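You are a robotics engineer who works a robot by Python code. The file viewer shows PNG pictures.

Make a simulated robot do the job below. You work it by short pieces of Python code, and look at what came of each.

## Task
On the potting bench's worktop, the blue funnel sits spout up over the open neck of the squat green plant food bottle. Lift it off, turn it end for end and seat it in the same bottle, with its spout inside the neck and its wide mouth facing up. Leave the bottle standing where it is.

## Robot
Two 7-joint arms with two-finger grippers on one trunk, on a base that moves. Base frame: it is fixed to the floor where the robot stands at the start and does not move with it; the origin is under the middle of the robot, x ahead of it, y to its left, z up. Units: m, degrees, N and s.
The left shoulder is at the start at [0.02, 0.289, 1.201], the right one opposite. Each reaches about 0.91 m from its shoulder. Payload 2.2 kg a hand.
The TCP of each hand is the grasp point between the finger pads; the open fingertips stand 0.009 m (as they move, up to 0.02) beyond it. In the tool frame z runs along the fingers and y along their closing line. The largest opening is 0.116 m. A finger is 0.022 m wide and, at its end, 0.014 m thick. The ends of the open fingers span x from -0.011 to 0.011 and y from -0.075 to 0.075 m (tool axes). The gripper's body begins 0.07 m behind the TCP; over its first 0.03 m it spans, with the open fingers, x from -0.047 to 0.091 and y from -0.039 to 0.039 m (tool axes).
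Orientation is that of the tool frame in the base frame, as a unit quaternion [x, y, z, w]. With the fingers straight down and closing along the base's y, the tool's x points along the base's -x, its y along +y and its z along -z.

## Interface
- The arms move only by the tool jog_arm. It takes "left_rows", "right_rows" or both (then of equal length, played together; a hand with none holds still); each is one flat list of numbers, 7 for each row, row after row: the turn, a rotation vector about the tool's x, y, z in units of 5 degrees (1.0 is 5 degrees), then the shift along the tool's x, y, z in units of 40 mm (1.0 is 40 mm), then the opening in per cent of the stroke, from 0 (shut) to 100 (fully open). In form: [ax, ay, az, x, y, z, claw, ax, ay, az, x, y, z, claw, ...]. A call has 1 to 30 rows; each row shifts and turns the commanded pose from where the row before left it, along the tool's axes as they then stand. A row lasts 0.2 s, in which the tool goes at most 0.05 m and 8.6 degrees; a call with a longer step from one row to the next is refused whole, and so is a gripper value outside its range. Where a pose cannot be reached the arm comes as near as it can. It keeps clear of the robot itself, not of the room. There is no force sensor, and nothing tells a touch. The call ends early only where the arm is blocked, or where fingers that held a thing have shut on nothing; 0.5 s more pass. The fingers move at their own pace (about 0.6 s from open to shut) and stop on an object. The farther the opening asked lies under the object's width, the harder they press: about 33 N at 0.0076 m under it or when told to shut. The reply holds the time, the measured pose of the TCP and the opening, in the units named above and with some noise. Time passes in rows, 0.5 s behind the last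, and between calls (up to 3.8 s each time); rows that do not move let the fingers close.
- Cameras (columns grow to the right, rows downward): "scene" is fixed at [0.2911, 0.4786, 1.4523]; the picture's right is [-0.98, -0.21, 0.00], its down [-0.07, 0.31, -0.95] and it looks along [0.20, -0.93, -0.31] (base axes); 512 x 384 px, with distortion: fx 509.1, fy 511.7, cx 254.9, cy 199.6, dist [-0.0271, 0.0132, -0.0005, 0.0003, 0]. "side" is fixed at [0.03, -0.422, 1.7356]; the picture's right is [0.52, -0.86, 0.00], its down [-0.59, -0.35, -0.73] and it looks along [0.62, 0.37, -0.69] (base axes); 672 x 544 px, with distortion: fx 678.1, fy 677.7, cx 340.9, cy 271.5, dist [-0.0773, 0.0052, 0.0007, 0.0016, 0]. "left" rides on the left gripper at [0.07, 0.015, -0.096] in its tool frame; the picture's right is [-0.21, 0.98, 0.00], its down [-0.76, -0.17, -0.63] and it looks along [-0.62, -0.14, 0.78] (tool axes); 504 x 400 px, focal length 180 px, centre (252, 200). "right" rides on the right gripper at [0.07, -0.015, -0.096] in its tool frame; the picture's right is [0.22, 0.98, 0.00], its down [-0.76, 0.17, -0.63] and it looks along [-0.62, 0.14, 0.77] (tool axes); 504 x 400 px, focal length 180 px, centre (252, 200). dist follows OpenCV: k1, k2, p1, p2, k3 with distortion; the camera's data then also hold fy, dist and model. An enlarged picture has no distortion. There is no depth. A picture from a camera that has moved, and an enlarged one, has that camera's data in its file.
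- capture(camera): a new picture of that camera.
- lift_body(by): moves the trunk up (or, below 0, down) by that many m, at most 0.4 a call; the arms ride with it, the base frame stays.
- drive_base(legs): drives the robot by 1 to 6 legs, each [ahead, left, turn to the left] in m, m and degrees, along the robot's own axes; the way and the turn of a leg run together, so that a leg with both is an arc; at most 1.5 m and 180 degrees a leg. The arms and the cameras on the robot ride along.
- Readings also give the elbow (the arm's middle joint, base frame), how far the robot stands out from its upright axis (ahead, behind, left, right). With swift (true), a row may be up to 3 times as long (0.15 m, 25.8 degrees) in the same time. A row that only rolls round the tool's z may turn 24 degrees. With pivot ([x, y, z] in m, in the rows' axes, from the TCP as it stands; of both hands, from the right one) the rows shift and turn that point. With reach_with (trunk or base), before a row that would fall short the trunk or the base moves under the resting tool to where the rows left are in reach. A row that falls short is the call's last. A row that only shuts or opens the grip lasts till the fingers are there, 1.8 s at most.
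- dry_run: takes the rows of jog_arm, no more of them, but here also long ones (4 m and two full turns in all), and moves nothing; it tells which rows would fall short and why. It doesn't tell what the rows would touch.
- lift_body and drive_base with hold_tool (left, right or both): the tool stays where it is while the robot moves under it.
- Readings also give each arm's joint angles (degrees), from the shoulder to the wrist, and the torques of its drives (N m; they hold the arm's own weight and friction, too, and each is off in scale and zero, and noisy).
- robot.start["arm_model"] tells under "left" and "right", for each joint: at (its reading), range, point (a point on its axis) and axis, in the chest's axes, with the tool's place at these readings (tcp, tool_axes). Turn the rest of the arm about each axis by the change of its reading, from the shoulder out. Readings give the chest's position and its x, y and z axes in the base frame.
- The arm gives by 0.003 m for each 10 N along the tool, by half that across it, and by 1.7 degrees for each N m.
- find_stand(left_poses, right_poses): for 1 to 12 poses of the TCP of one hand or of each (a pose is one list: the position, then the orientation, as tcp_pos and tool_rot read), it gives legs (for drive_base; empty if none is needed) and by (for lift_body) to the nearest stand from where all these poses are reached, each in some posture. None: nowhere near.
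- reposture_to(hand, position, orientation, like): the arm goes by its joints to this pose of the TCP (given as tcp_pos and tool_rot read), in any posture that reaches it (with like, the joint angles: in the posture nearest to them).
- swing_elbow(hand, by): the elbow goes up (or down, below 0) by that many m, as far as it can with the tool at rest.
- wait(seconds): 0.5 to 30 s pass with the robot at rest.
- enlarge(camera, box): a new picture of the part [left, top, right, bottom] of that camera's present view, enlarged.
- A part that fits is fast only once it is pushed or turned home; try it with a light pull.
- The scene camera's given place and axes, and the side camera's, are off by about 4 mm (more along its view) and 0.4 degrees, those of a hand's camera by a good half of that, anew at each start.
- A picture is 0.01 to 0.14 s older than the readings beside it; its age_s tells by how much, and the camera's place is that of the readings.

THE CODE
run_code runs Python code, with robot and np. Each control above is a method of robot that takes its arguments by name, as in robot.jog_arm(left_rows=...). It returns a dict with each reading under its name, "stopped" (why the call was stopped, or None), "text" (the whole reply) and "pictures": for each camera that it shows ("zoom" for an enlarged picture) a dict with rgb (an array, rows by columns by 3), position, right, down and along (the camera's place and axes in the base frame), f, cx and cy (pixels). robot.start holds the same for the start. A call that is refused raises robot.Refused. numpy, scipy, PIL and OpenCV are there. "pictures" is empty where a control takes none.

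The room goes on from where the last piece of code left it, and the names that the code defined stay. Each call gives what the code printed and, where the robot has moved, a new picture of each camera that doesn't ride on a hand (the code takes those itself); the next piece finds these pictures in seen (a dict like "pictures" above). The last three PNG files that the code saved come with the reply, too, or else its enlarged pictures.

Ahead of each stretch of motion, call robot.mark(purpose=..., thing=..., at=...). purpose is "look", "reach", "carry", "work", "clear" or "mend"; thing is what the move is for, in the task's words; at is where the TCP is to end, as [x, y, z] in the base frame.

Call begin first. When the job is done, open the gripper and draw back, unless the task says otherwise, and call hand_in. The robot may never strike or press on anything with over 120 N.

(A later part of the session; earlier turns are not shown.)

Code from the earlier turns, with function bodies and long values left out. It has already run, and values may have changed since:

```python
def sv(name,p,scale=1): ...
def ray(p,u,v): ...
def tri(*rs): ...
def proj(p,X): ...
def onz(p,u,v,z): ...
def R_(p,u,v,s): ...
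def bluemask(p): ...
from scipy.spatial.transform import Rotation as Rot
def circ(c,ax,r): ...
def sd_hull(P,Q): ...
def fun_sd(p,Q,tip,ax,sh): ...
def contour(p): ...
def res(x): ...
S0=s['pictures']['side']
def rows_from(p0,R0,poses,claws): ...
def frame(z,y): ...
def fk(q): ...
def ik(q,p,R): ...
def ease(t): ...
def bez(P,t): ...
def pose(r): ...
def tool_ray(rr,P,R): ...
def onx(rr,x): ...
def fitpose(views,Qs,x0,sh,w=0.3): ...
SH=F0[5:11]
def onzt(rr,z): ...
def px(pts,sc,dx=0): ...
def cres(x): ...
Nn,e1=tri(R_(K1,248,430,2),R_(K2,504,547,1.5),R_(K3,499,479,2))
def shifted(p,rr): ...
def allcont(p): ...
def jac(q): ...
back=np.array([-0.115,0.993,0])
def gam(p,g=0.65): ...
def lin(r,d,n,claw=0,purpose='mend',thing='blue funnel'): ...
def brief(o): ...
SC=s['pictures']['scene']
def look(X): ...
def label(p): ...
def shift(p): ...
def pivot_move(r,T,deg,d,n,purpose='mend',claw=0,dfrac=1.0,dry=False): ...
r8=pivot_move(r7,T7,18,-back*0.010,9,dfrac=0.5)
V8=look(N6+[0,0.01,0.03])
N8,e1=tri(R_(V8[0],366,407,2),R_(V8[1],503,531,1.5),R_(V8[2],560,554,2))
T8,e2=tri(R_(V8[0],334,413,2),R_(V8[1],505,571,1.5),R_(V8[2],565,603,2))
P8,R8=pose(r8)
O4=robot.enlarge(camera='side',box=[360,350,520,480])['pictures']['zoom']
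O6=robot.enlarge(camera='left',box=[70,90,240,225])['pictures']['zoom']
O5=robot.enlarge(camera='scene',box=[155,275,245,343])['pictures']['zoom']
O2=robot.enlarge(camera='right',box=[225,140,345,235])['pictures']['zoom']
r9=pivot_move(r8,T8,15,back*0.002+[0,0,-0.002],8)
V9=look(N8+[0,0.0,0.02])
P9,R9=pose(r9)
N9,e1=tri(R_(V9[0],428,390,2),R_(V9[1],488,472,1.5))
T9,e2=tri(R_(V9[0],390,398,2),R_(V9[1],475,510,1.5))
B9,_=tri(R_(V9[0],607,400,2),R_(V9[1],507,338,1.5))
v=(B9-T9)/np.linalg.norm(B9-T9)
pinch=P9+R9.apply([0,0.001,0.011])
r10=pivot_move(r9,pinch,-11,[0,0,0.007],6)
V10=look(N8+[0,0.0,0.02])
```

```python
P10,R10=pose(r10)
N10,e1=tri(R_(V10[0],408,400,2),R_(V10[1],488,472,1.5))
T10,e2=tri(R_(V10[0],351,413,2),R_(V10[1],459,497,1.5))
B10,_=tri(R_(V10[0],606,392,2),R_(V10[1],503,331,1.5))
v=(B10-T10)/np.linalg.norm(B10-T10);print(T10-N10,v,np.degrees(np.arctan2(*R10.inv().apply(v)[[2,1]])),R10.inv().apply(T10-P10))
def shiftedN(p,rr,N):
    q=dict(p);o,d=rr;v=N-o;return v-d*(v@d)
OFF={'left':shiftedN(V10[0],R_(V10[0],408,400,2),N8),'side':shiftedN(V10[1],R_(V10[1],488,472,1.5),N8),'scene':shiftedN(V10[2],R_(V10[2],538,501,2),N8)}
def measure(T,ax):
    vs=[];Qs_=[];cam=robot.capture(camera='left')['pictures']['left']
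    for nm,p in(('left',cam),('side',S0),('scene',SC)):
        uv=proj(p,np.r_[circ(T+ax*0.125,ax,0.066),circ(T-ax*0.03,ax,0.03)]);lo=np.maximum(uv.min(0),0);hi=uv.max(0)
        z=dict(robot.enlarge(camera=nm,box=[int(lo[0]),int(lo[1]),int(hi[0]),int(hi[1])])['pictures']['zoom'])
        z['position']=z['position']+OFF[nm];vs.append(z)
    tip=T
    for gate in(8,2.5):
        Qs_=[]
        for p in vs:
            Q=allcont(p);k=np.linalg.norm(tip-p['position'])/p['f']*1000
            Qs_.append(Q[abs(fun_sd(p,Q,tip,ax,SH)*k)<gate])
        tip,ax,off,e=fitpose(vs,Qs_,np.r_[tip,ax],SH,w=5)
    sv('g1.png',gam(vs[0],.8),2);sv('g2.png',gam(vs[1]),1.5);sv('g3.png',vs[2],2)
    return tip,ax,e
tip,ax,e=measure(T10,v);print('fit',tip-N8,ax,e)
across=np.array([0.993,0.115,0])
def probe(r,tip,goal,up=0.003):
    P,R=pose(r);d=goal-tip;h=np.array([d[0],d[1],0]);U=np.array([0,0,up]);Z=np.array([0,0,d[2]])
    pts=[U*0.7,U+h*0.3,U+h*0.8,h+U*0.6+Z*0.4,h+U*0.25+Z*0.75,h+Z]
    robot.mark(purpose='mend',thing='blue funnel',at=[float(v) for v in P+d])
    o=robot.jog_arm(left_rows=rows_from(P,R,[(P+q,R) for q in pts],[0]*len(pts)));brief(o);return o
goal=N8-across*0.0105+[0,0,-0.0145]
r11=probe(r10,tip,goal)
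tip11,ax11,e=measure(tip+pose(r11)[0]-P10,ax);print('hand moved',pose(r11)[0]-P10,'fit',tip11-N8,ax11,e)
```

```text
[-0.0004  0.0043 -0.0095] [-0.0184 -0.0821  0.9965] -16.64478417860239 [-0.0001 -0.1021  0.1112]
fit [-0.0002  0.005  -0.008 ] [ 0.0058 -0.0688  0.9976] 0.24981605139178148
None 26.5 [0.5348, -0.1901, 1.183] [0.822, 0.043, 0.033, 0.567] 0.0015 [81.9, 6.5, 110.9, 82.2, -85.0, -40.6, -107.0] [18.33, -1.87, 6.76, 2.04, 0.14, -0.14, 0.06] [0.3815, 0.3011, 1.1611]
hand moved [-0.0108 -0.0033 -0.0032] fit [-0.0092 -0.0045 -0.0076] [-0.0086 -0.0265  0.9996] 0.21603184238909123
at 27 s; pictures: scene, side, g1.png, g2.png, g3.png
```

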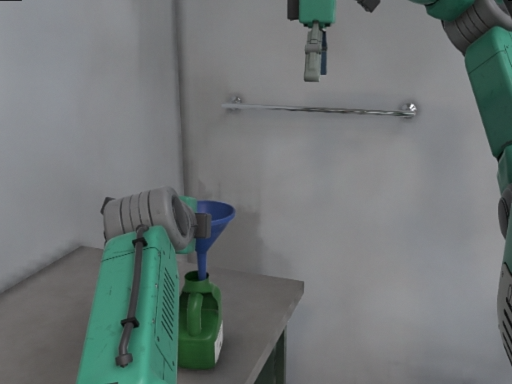

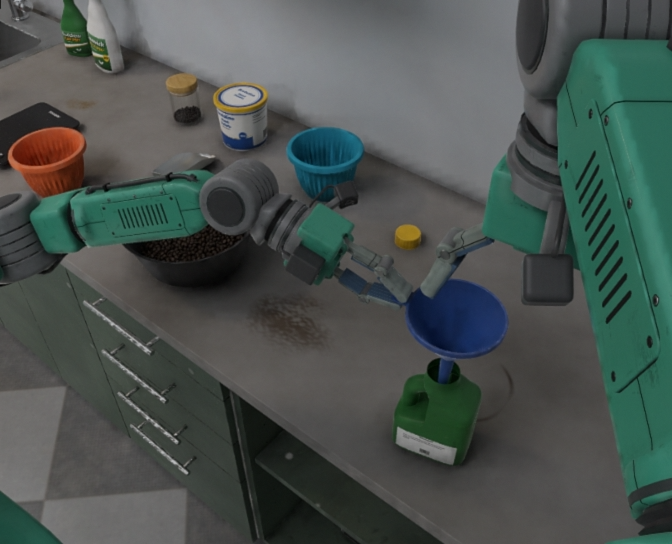

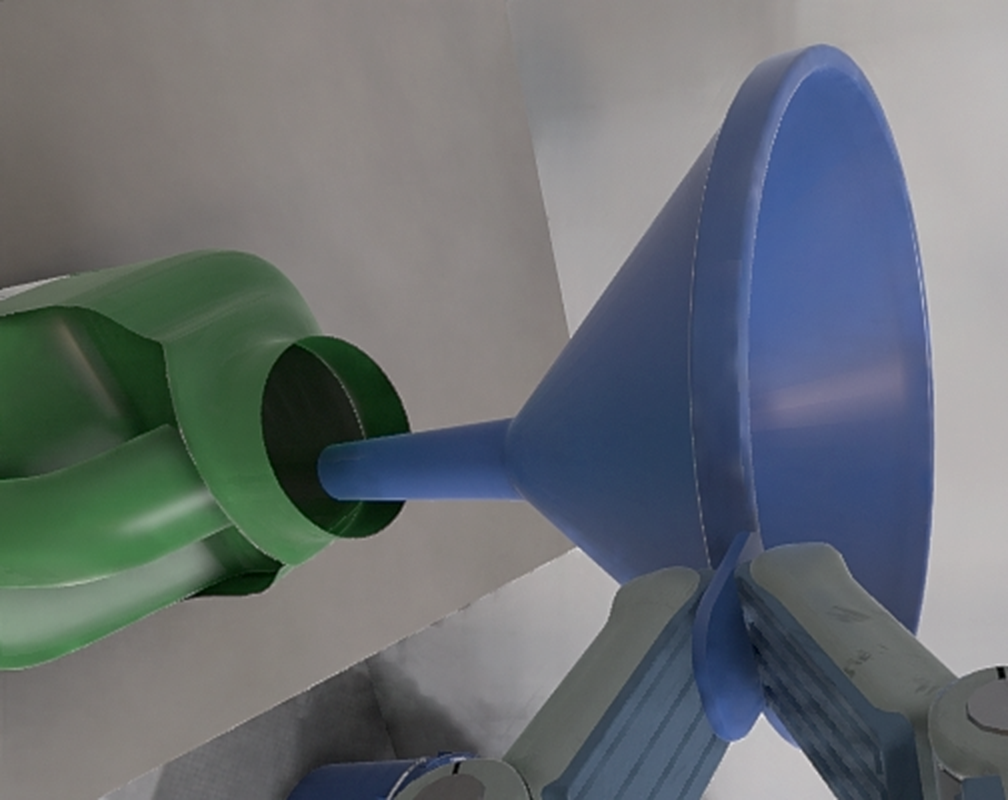

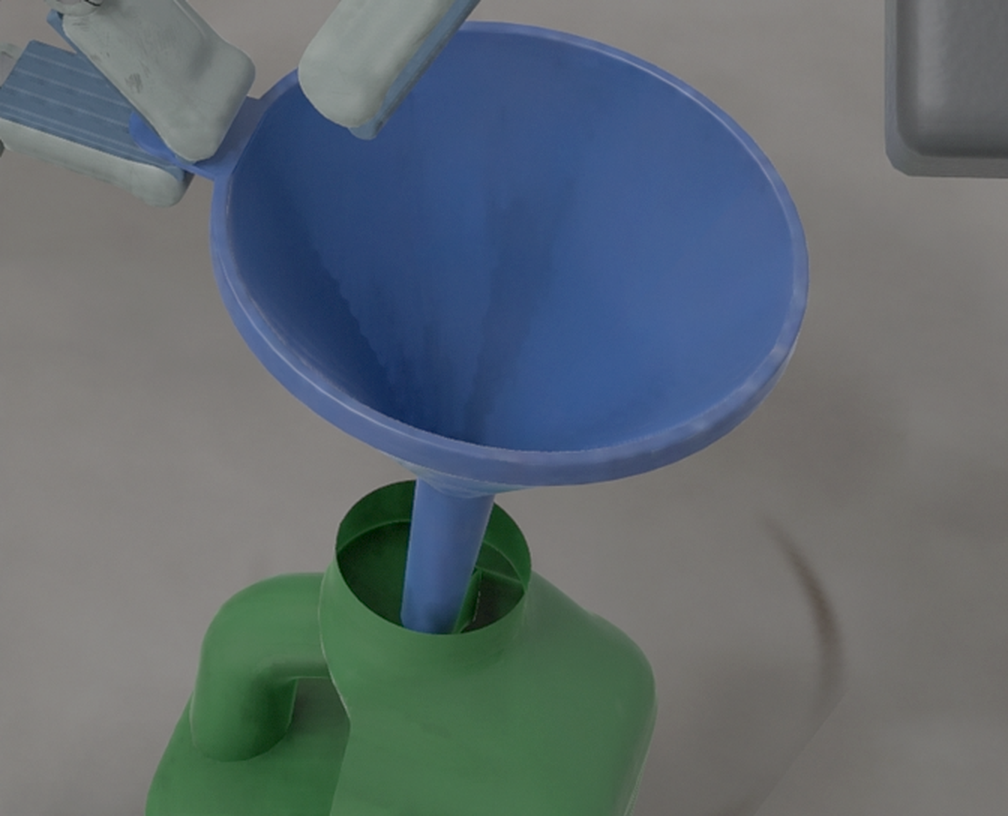

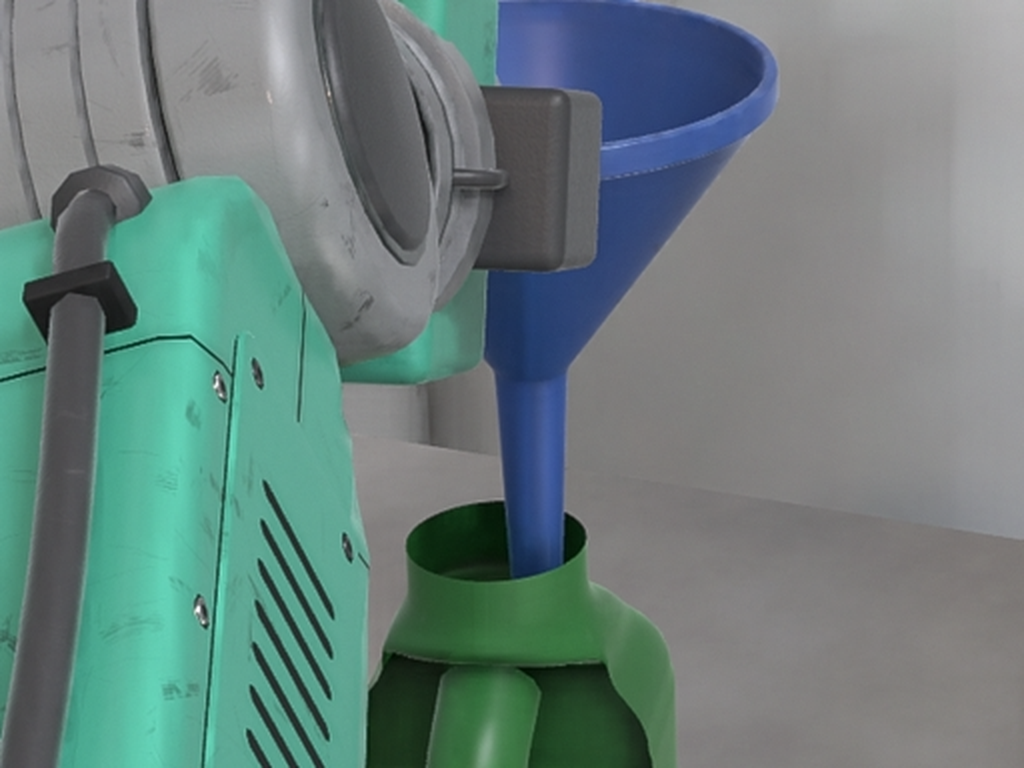

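```python
goal=N8+across*0.0105+back*0.002;goal[2]=tip11[2]
r12=probe(r11,tip11,goal,up=0.008)
tip12,ax12,e=measure(tip11+pose(r12)[0]-pose(r11)[0],ax11);print('hand moved',pose(r12)[0]-pose(r11)[0],'fit',tip12-N8,ax12,e)
```

```text
None 28.2 [0.5531, -0.1829, 1.1834] [0.822, 0.044, 0.03, 0.567] 0.0015 [80.6, 5.8, 113.2, 78.1, -82.4, -43.0, -112.4] [18.91, -1.52, 6.3, 1.82, -0.31, 0.01, 0.06] [0.3847, 0.2987, 1.152]
hand moved [0.0183 0.0072 0.0004] fit [ 0.0093  0.0013 -0.0072] [-0.0034 -0.0175  0.9998] 0.2639169680023972
at 28 s; pictures: scene, side, g1.png, g2.png, g3.png
```

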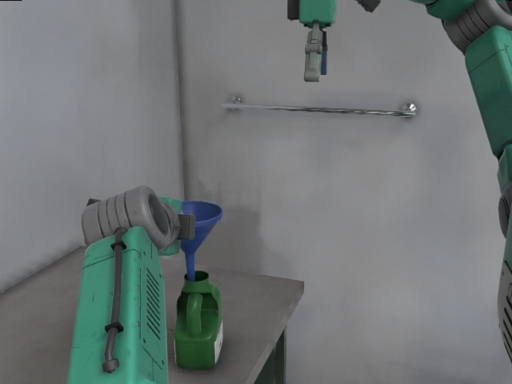

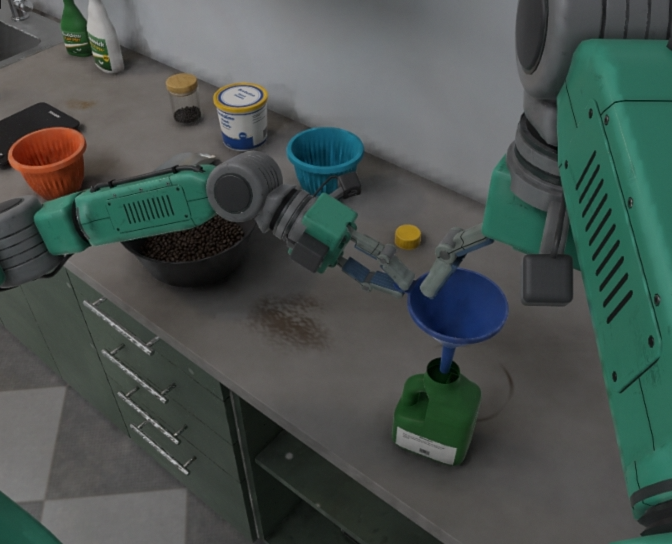

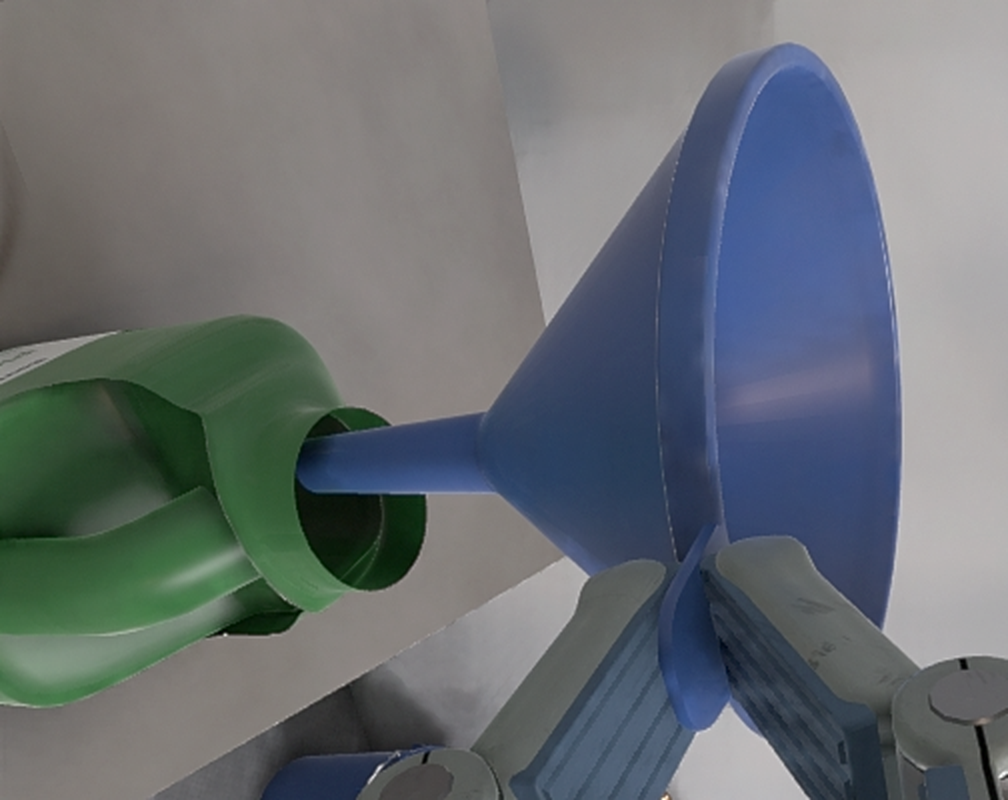

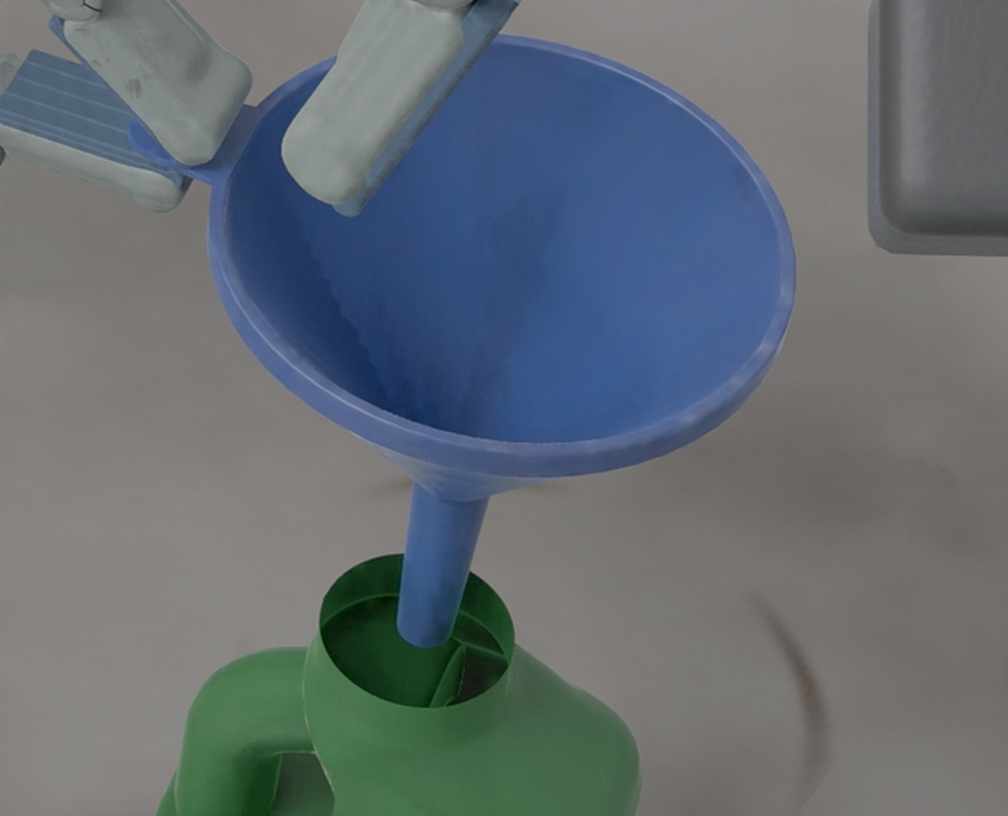

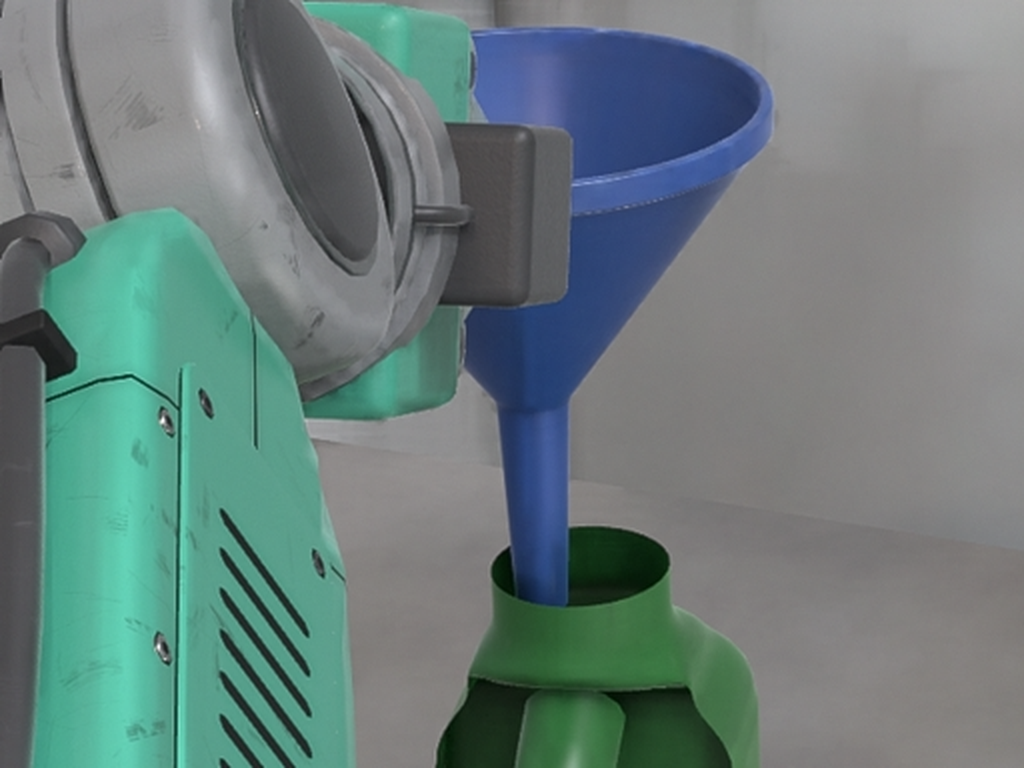

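```python
goal=N8+back*0.013;goal[2]=tip12[2]
r13=probe(r12,tip12,goal,up=0.008)
tip13,ax13,e=measure(tip12+pose(r13)[0]-pose(r12)[0],ax12);print('hand moved',pose(r13)[0]-pose(r12)[0],'fit',tip13-N8,ax13,e)
O4=robot.enlarge(camera='side',box=[360,350,520,480])['pictures']['zoom'];print(shift(O4))
```

```text
None 29.9 [0.5432, -0.1724, 1.1826] [0.823, 0.045, 0.03, 0.565] 0.0022 [81.0, 8.7, 111.9, 82.8, -83.2, -41.9, -109.4] [19.29, -0.88, 6.85, 1.69, -0.16, -0.12, 0.08] [0.3808, 0.3153, 1.1574]
hand moved [-0.0099  0.0105 -0.0008] fit [-0.002   0.0132 -0.0073] [-0.0044 -0.0119  0.9999] 0.24785573511307518
[[ 0.003  -0.0283  0.    ]
 [ 0.0028 -0.0287  0.    ]
 [ 0.0043 -0.0285  0.    ]
 [ 0.0051 -0.0281  0.    ]]
at 30 s; pictures: scene, side, g1.png, g2.png, g3.png
```

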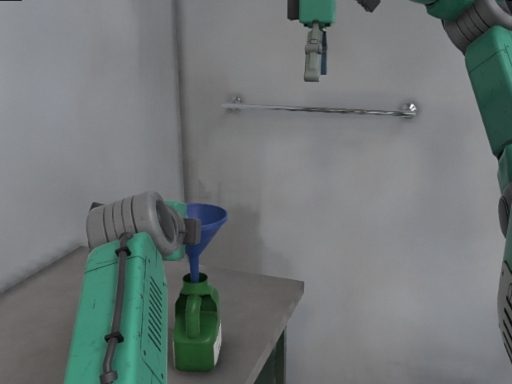

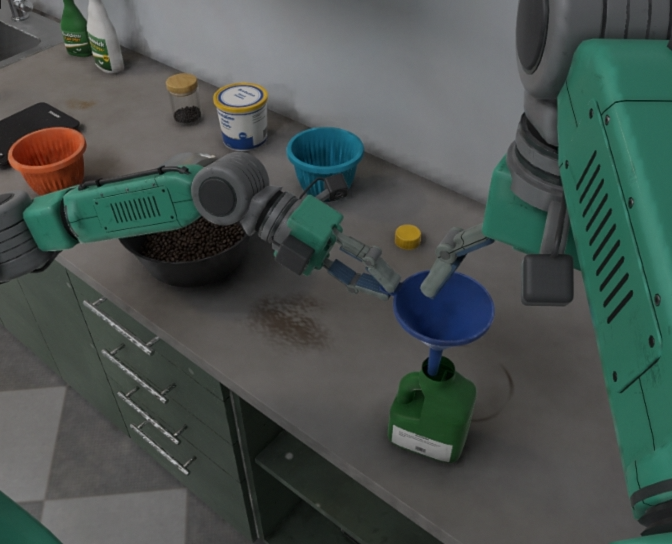

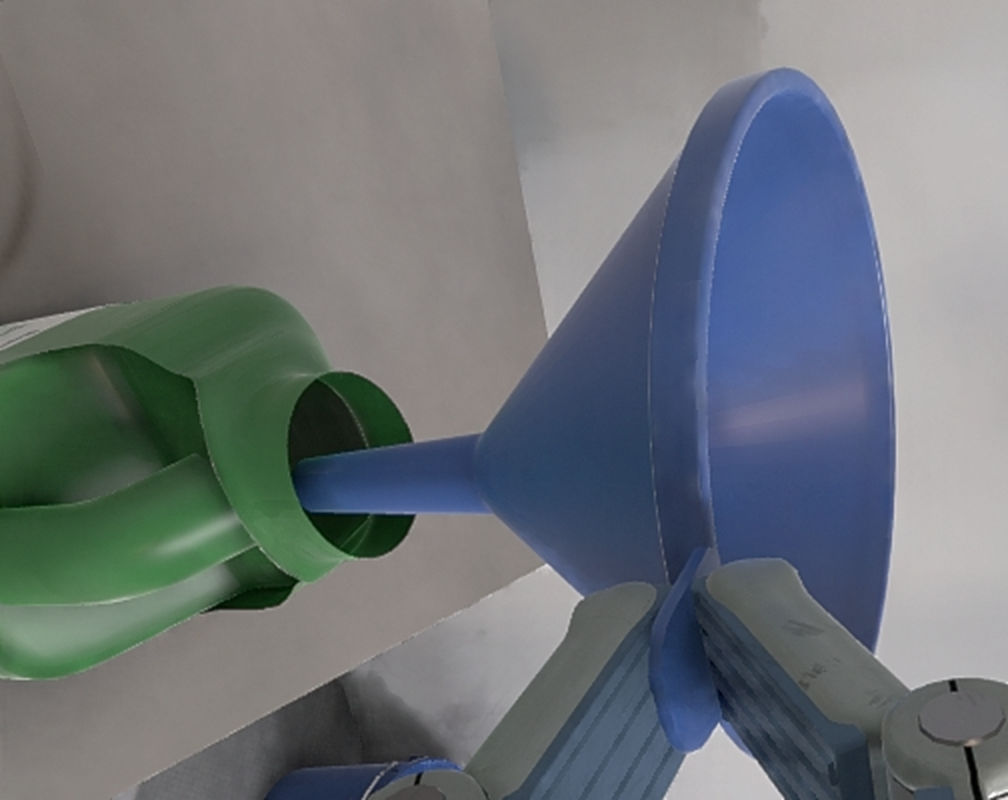

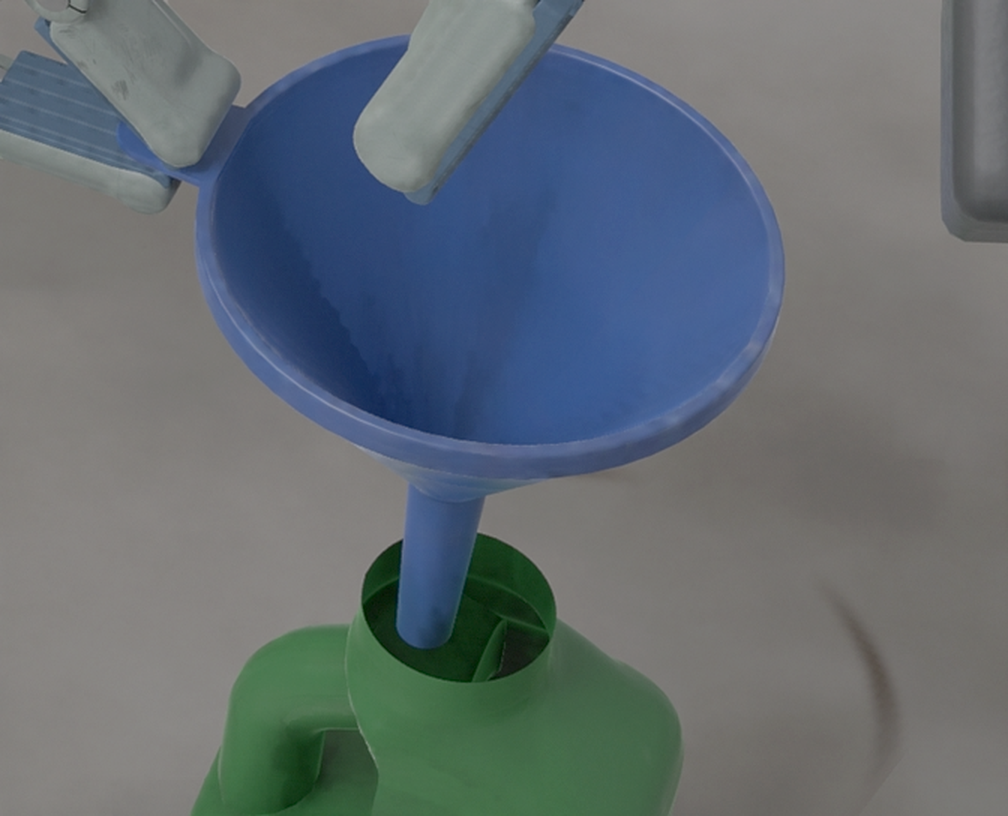

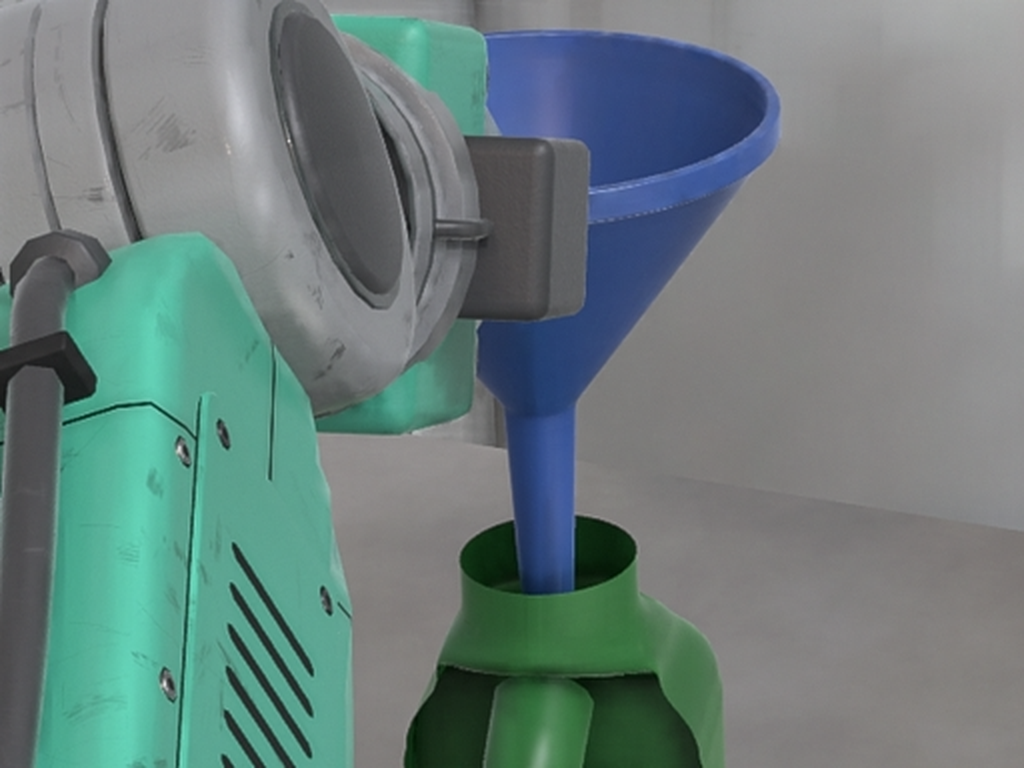

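```python
r14=lin(r13,np.array([-0.0038,0.0284,0])*0.5+[0,0,0.002],7,thing='green plant food bottle')
O4=robot.enlarge(camera='side',box=[350,345,510,475])['pictures']['zoom'];print(shift(O4))
V14=look(N8+[0,0.02,0.02]);sv('g2.png',O4,1.5)
```

```text
None 31.7 [0.5418, -0.1585, 1.184] [0.824, 0.045, 0.03, 0.564] 0.0014 [81.1, 10.5, 112.0, 84.4, -82.3, -42.3, -109.2] [21.08, -0.07, 8.81, 1.6, -0.17, 0.43, 0.06] [0.3803, 0.3264, 1.1579]
[[ 0.0015 -0.0195  0.    ]
 [ 0.0015 -0.0197  0.    ]
 [ 0.0025 -0.0194  0.    ]
 [ 0.0031 -0.0193  0.    ]]
at 32 s; pictures: scene, side, g1.png, g3.png, g2.png
```

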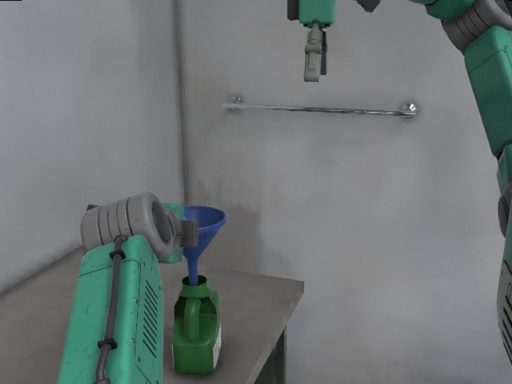

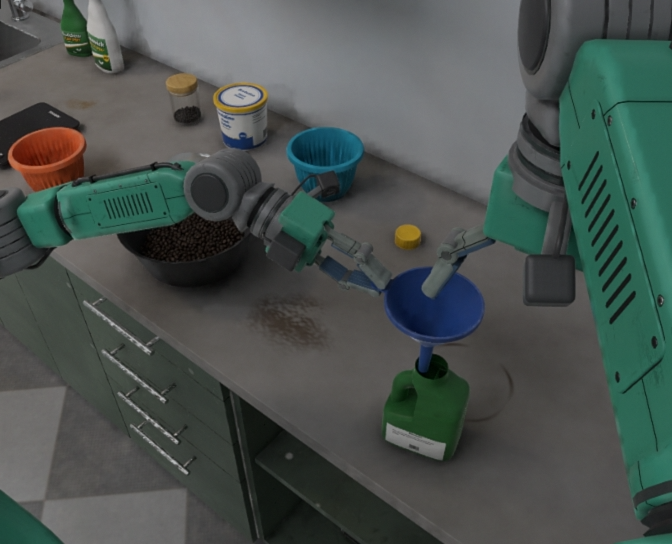

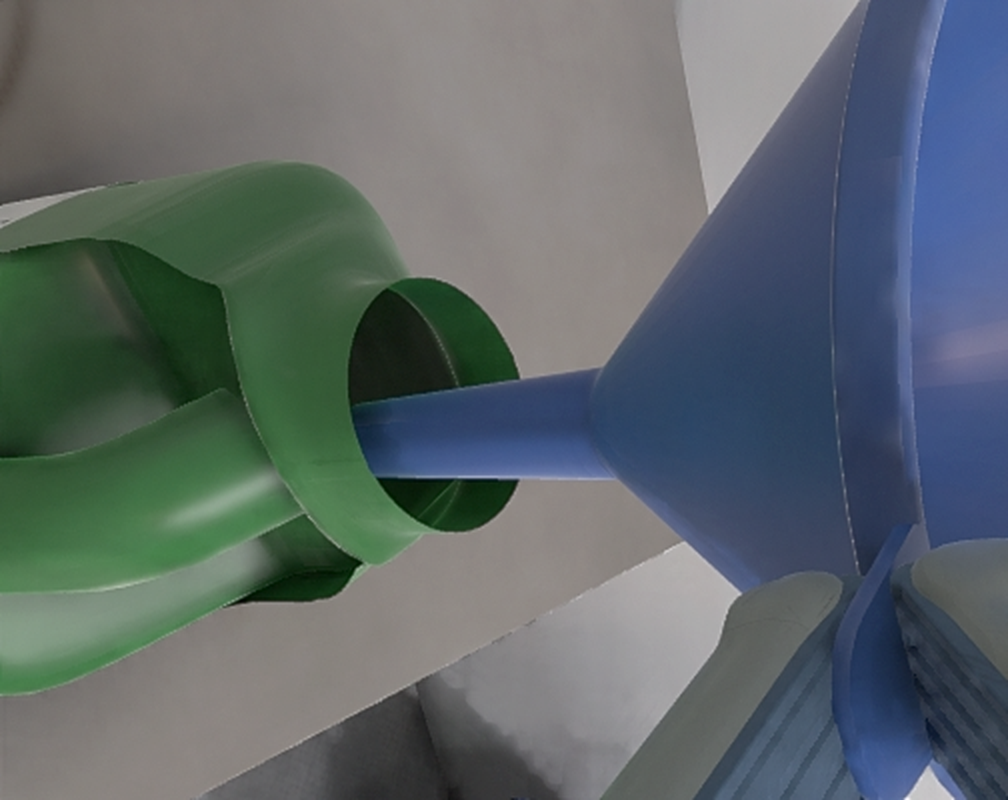

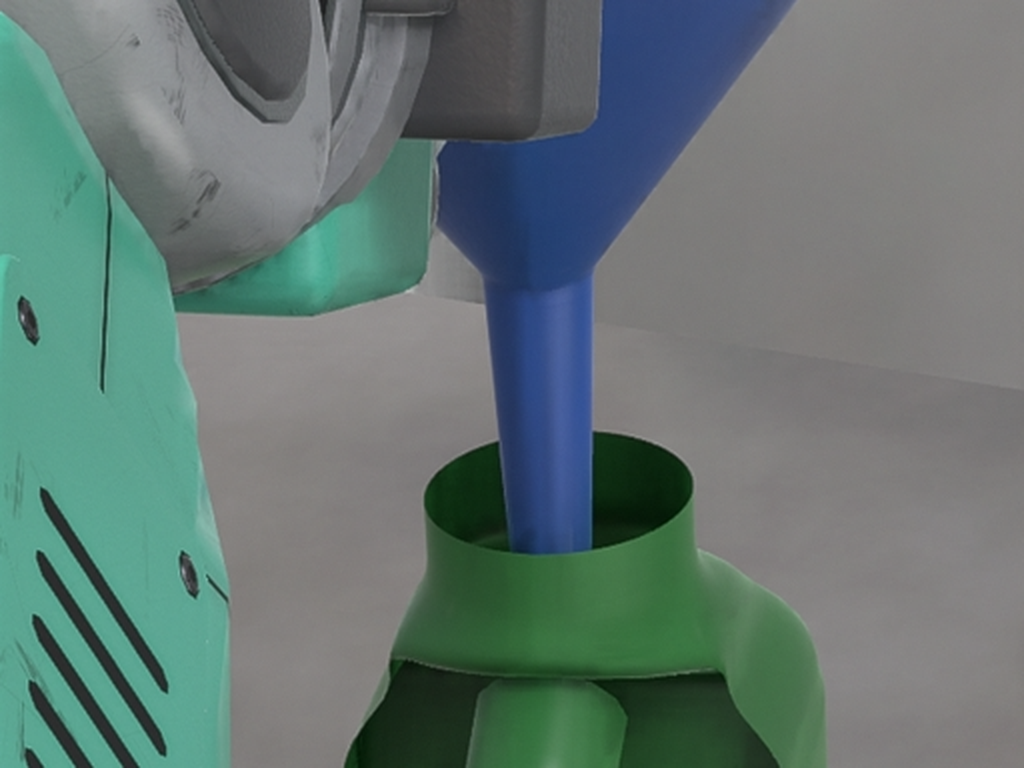

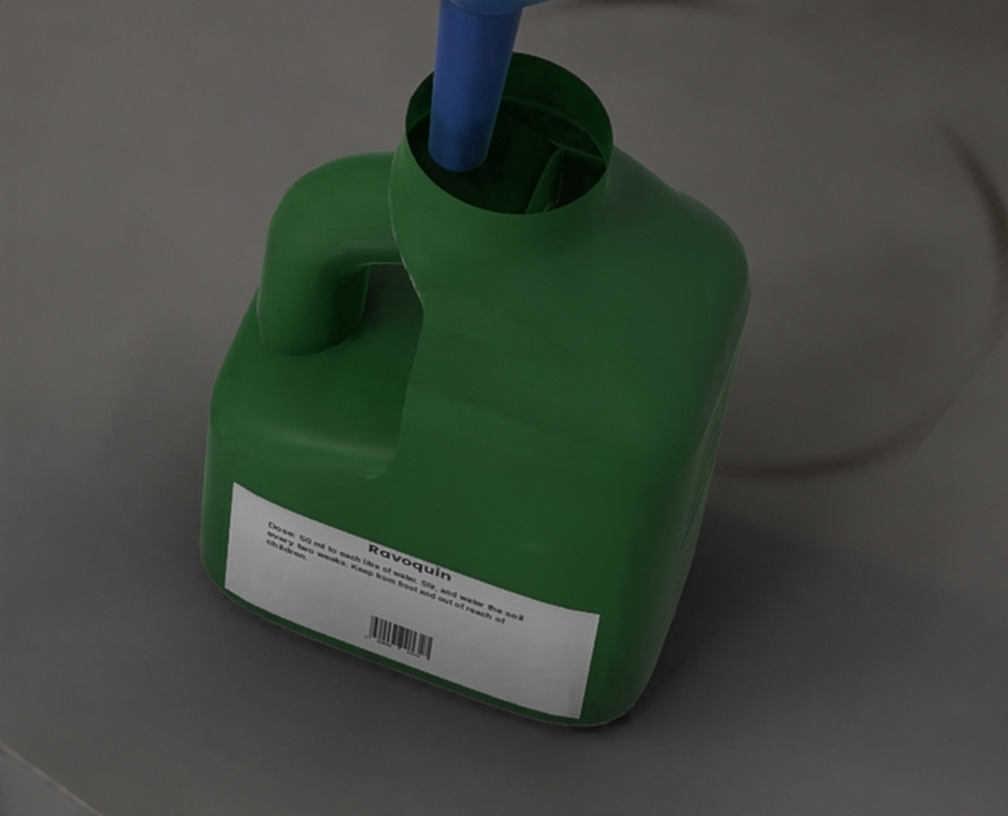

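```python
r15=lin(r14,np.array([-0.0022,0.0200,0]),9,thing='green plant food bottle')
O4=robot.enlarge(camera='side',box=[335,338,495,468])['pictures']['zoom'];sh15=shift(O4);print(sh15)
N15=Nn+sh15.mean(0)+[0,-0.0008,0]
tip15,ax15,e=measure(tip13+pose(r15)[0]-pose(r13)[0],ax13);print('fit',tip15-N15,ax15,e)
```

```text
None 33.8 [0.5404, -0.1389, 1.1825] [0.824, 0.045, 0.03, 0.564] 0.0014 [80.0, 13.4, 113.2, 87.5, -82.5, -43.3, -109.0] [20.16, -0.02, 8.84, 1.54, 0.06, 0.34, 0.02] [0.3755, 0.3433, 1.1537]
[[-0.0007  0.0014  0.    ]
 [-0.0004  0.0011  0.    ]
 [-0.0004  0.0013  0.    ]
 [-0.0002  0.0015  0.    ]]
fit [-0.0009  0.01   -0.0077] [-0.0028 -0.0126  0.9999] 0.24967398979469568
at 34 s; pictures: scene, side, g1.png, g2.png, g3.png
```

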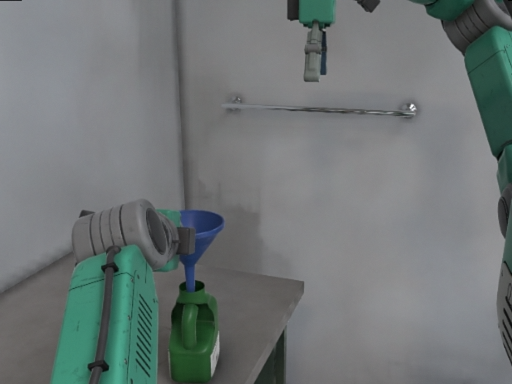

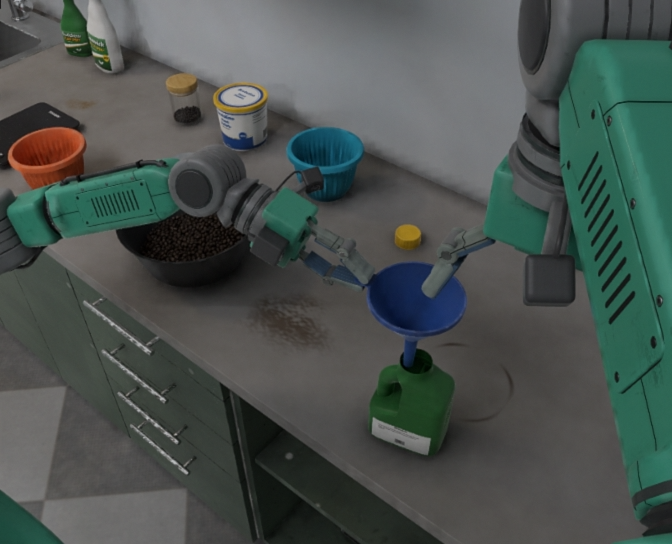

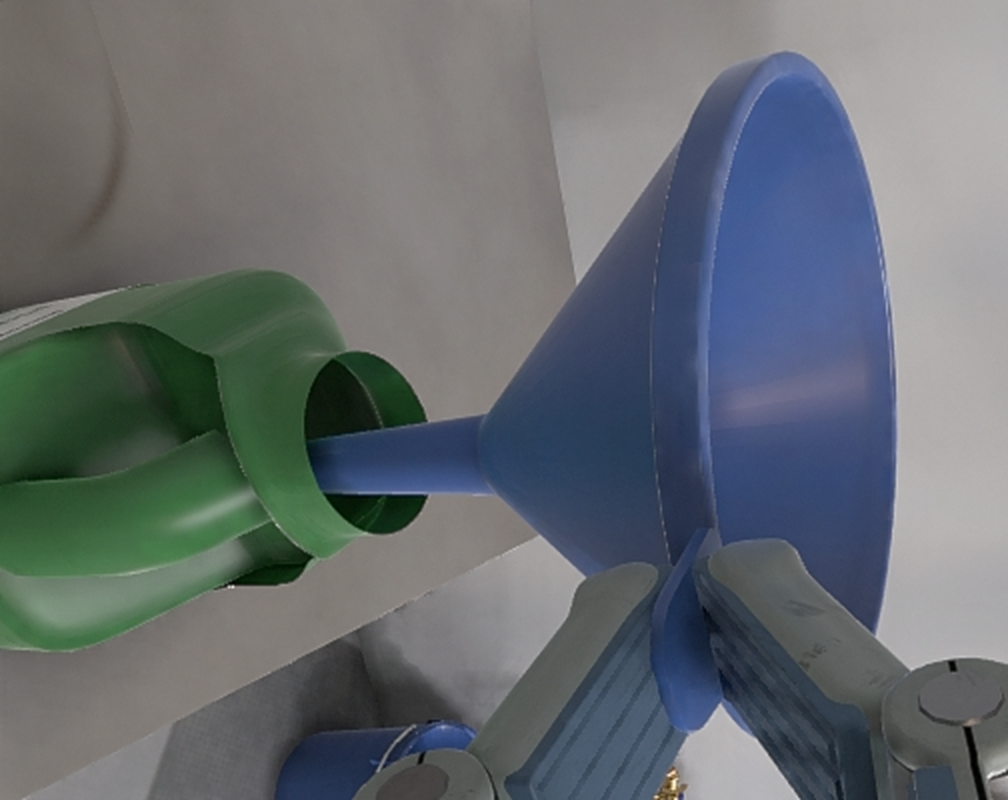

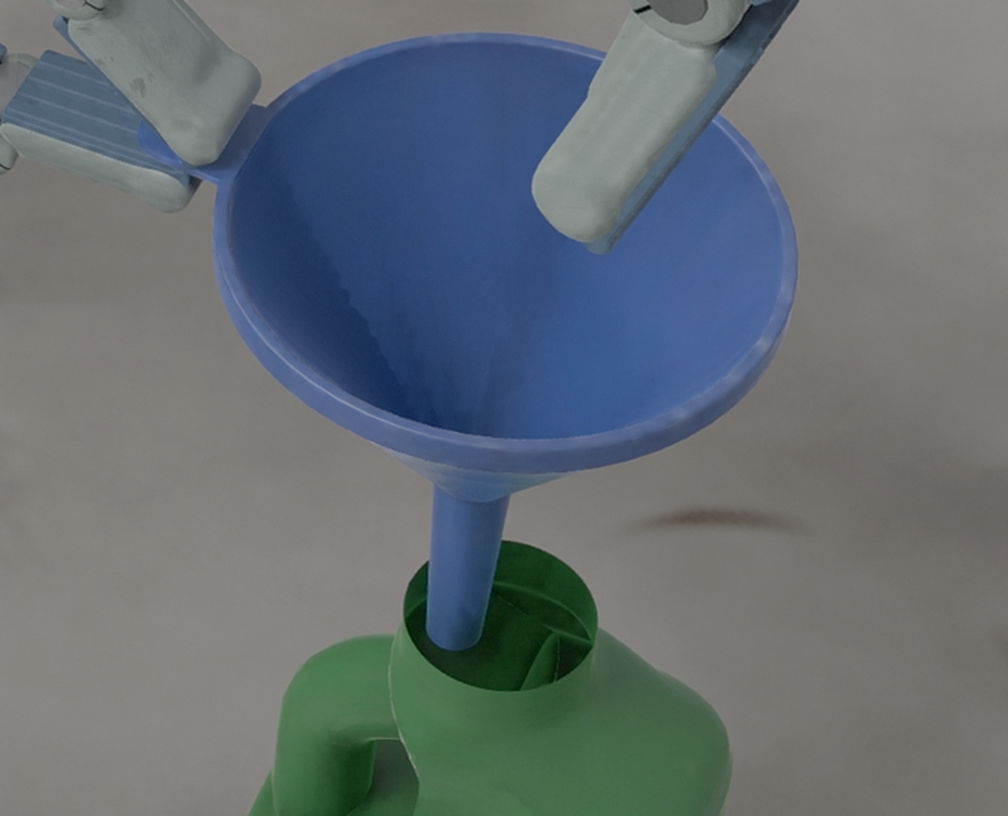

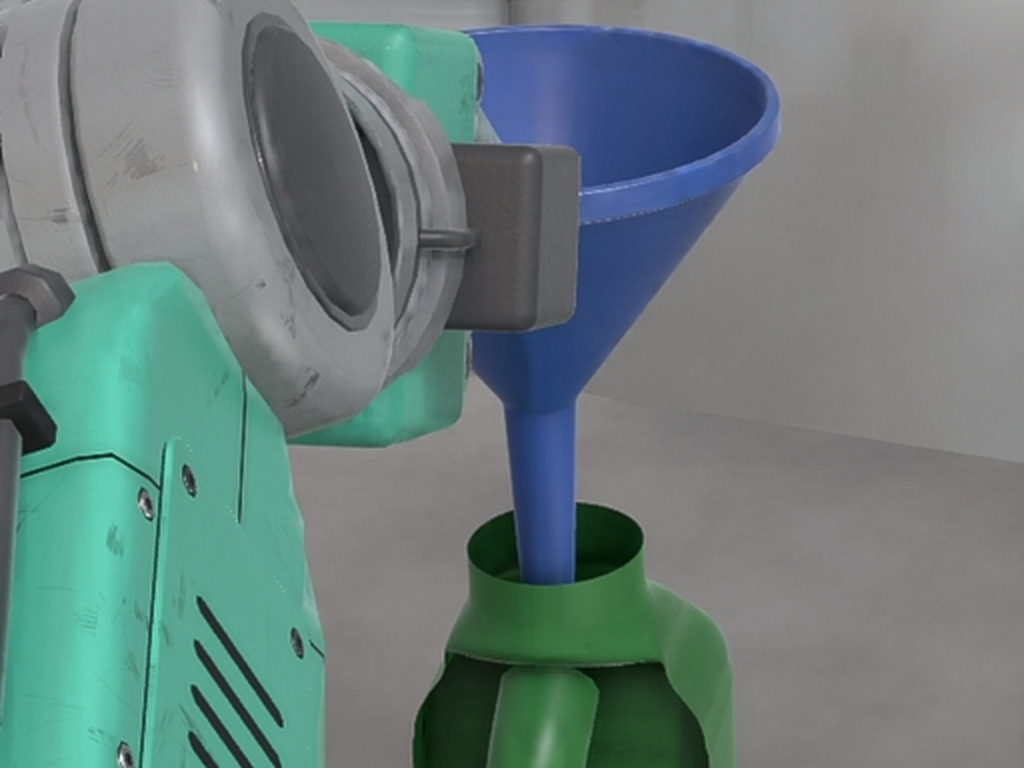

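```python
P15,R15=pose(r15);pinch=P15+R15.apply([0,0.001,0.011])
axx=R15.apply([1,0,0]);poses=[]
for up,h,a in((.003,0,-1.5),(.0055,.1,-3.2),(.006,.5,-4),(.0055,.9,-4),(.005,1,-4)):
    Q=Rot.from_rotvec(axx*np.radians(a))
    poses.append((pinch+[0.001*h,-0.0105*h,up]+Q.apply(P15-pinch),Q*R15))
robot.mark(purpose='mend',thing='blue funnel',at=[float(v) for v in poses[-1][0]])
r16=robot.jog_arm(left_rows=rows_from(P15,R15,poses,[0]*5));brief(r16)
O4=robot.enlarge(camera='side',box=[335,338,495,468])['pictures']['zoom'];print(shift(O4).mean(0))
tip16,ax16,e=measure(tip15+pose(r16)[0]-P15,ax15);print('fit',tip16-N15,ax16,e)
```

```text
None 35.1 [0.5414, -0.1492, 1.1863] [0.807, 0.043, 0.032, 0.589] 0.0014 [78.7, 12.2, 113.8, 86.7, -82.1, -40.3, -110.8] [21.7, -1.36, 9.91, 1.85, 0.15, 0.97, 0.01] [0.3773, 0.338, 1.1432]
[-0.001   0.0052  0.    ]
fit [-0.0005  0.0081 -0.0078] [ 0.0038 -0.083   0.9965] 0.22601751950240298
at 35 s; pictures: scene, side, g1.png, g2.png, g3.png
```

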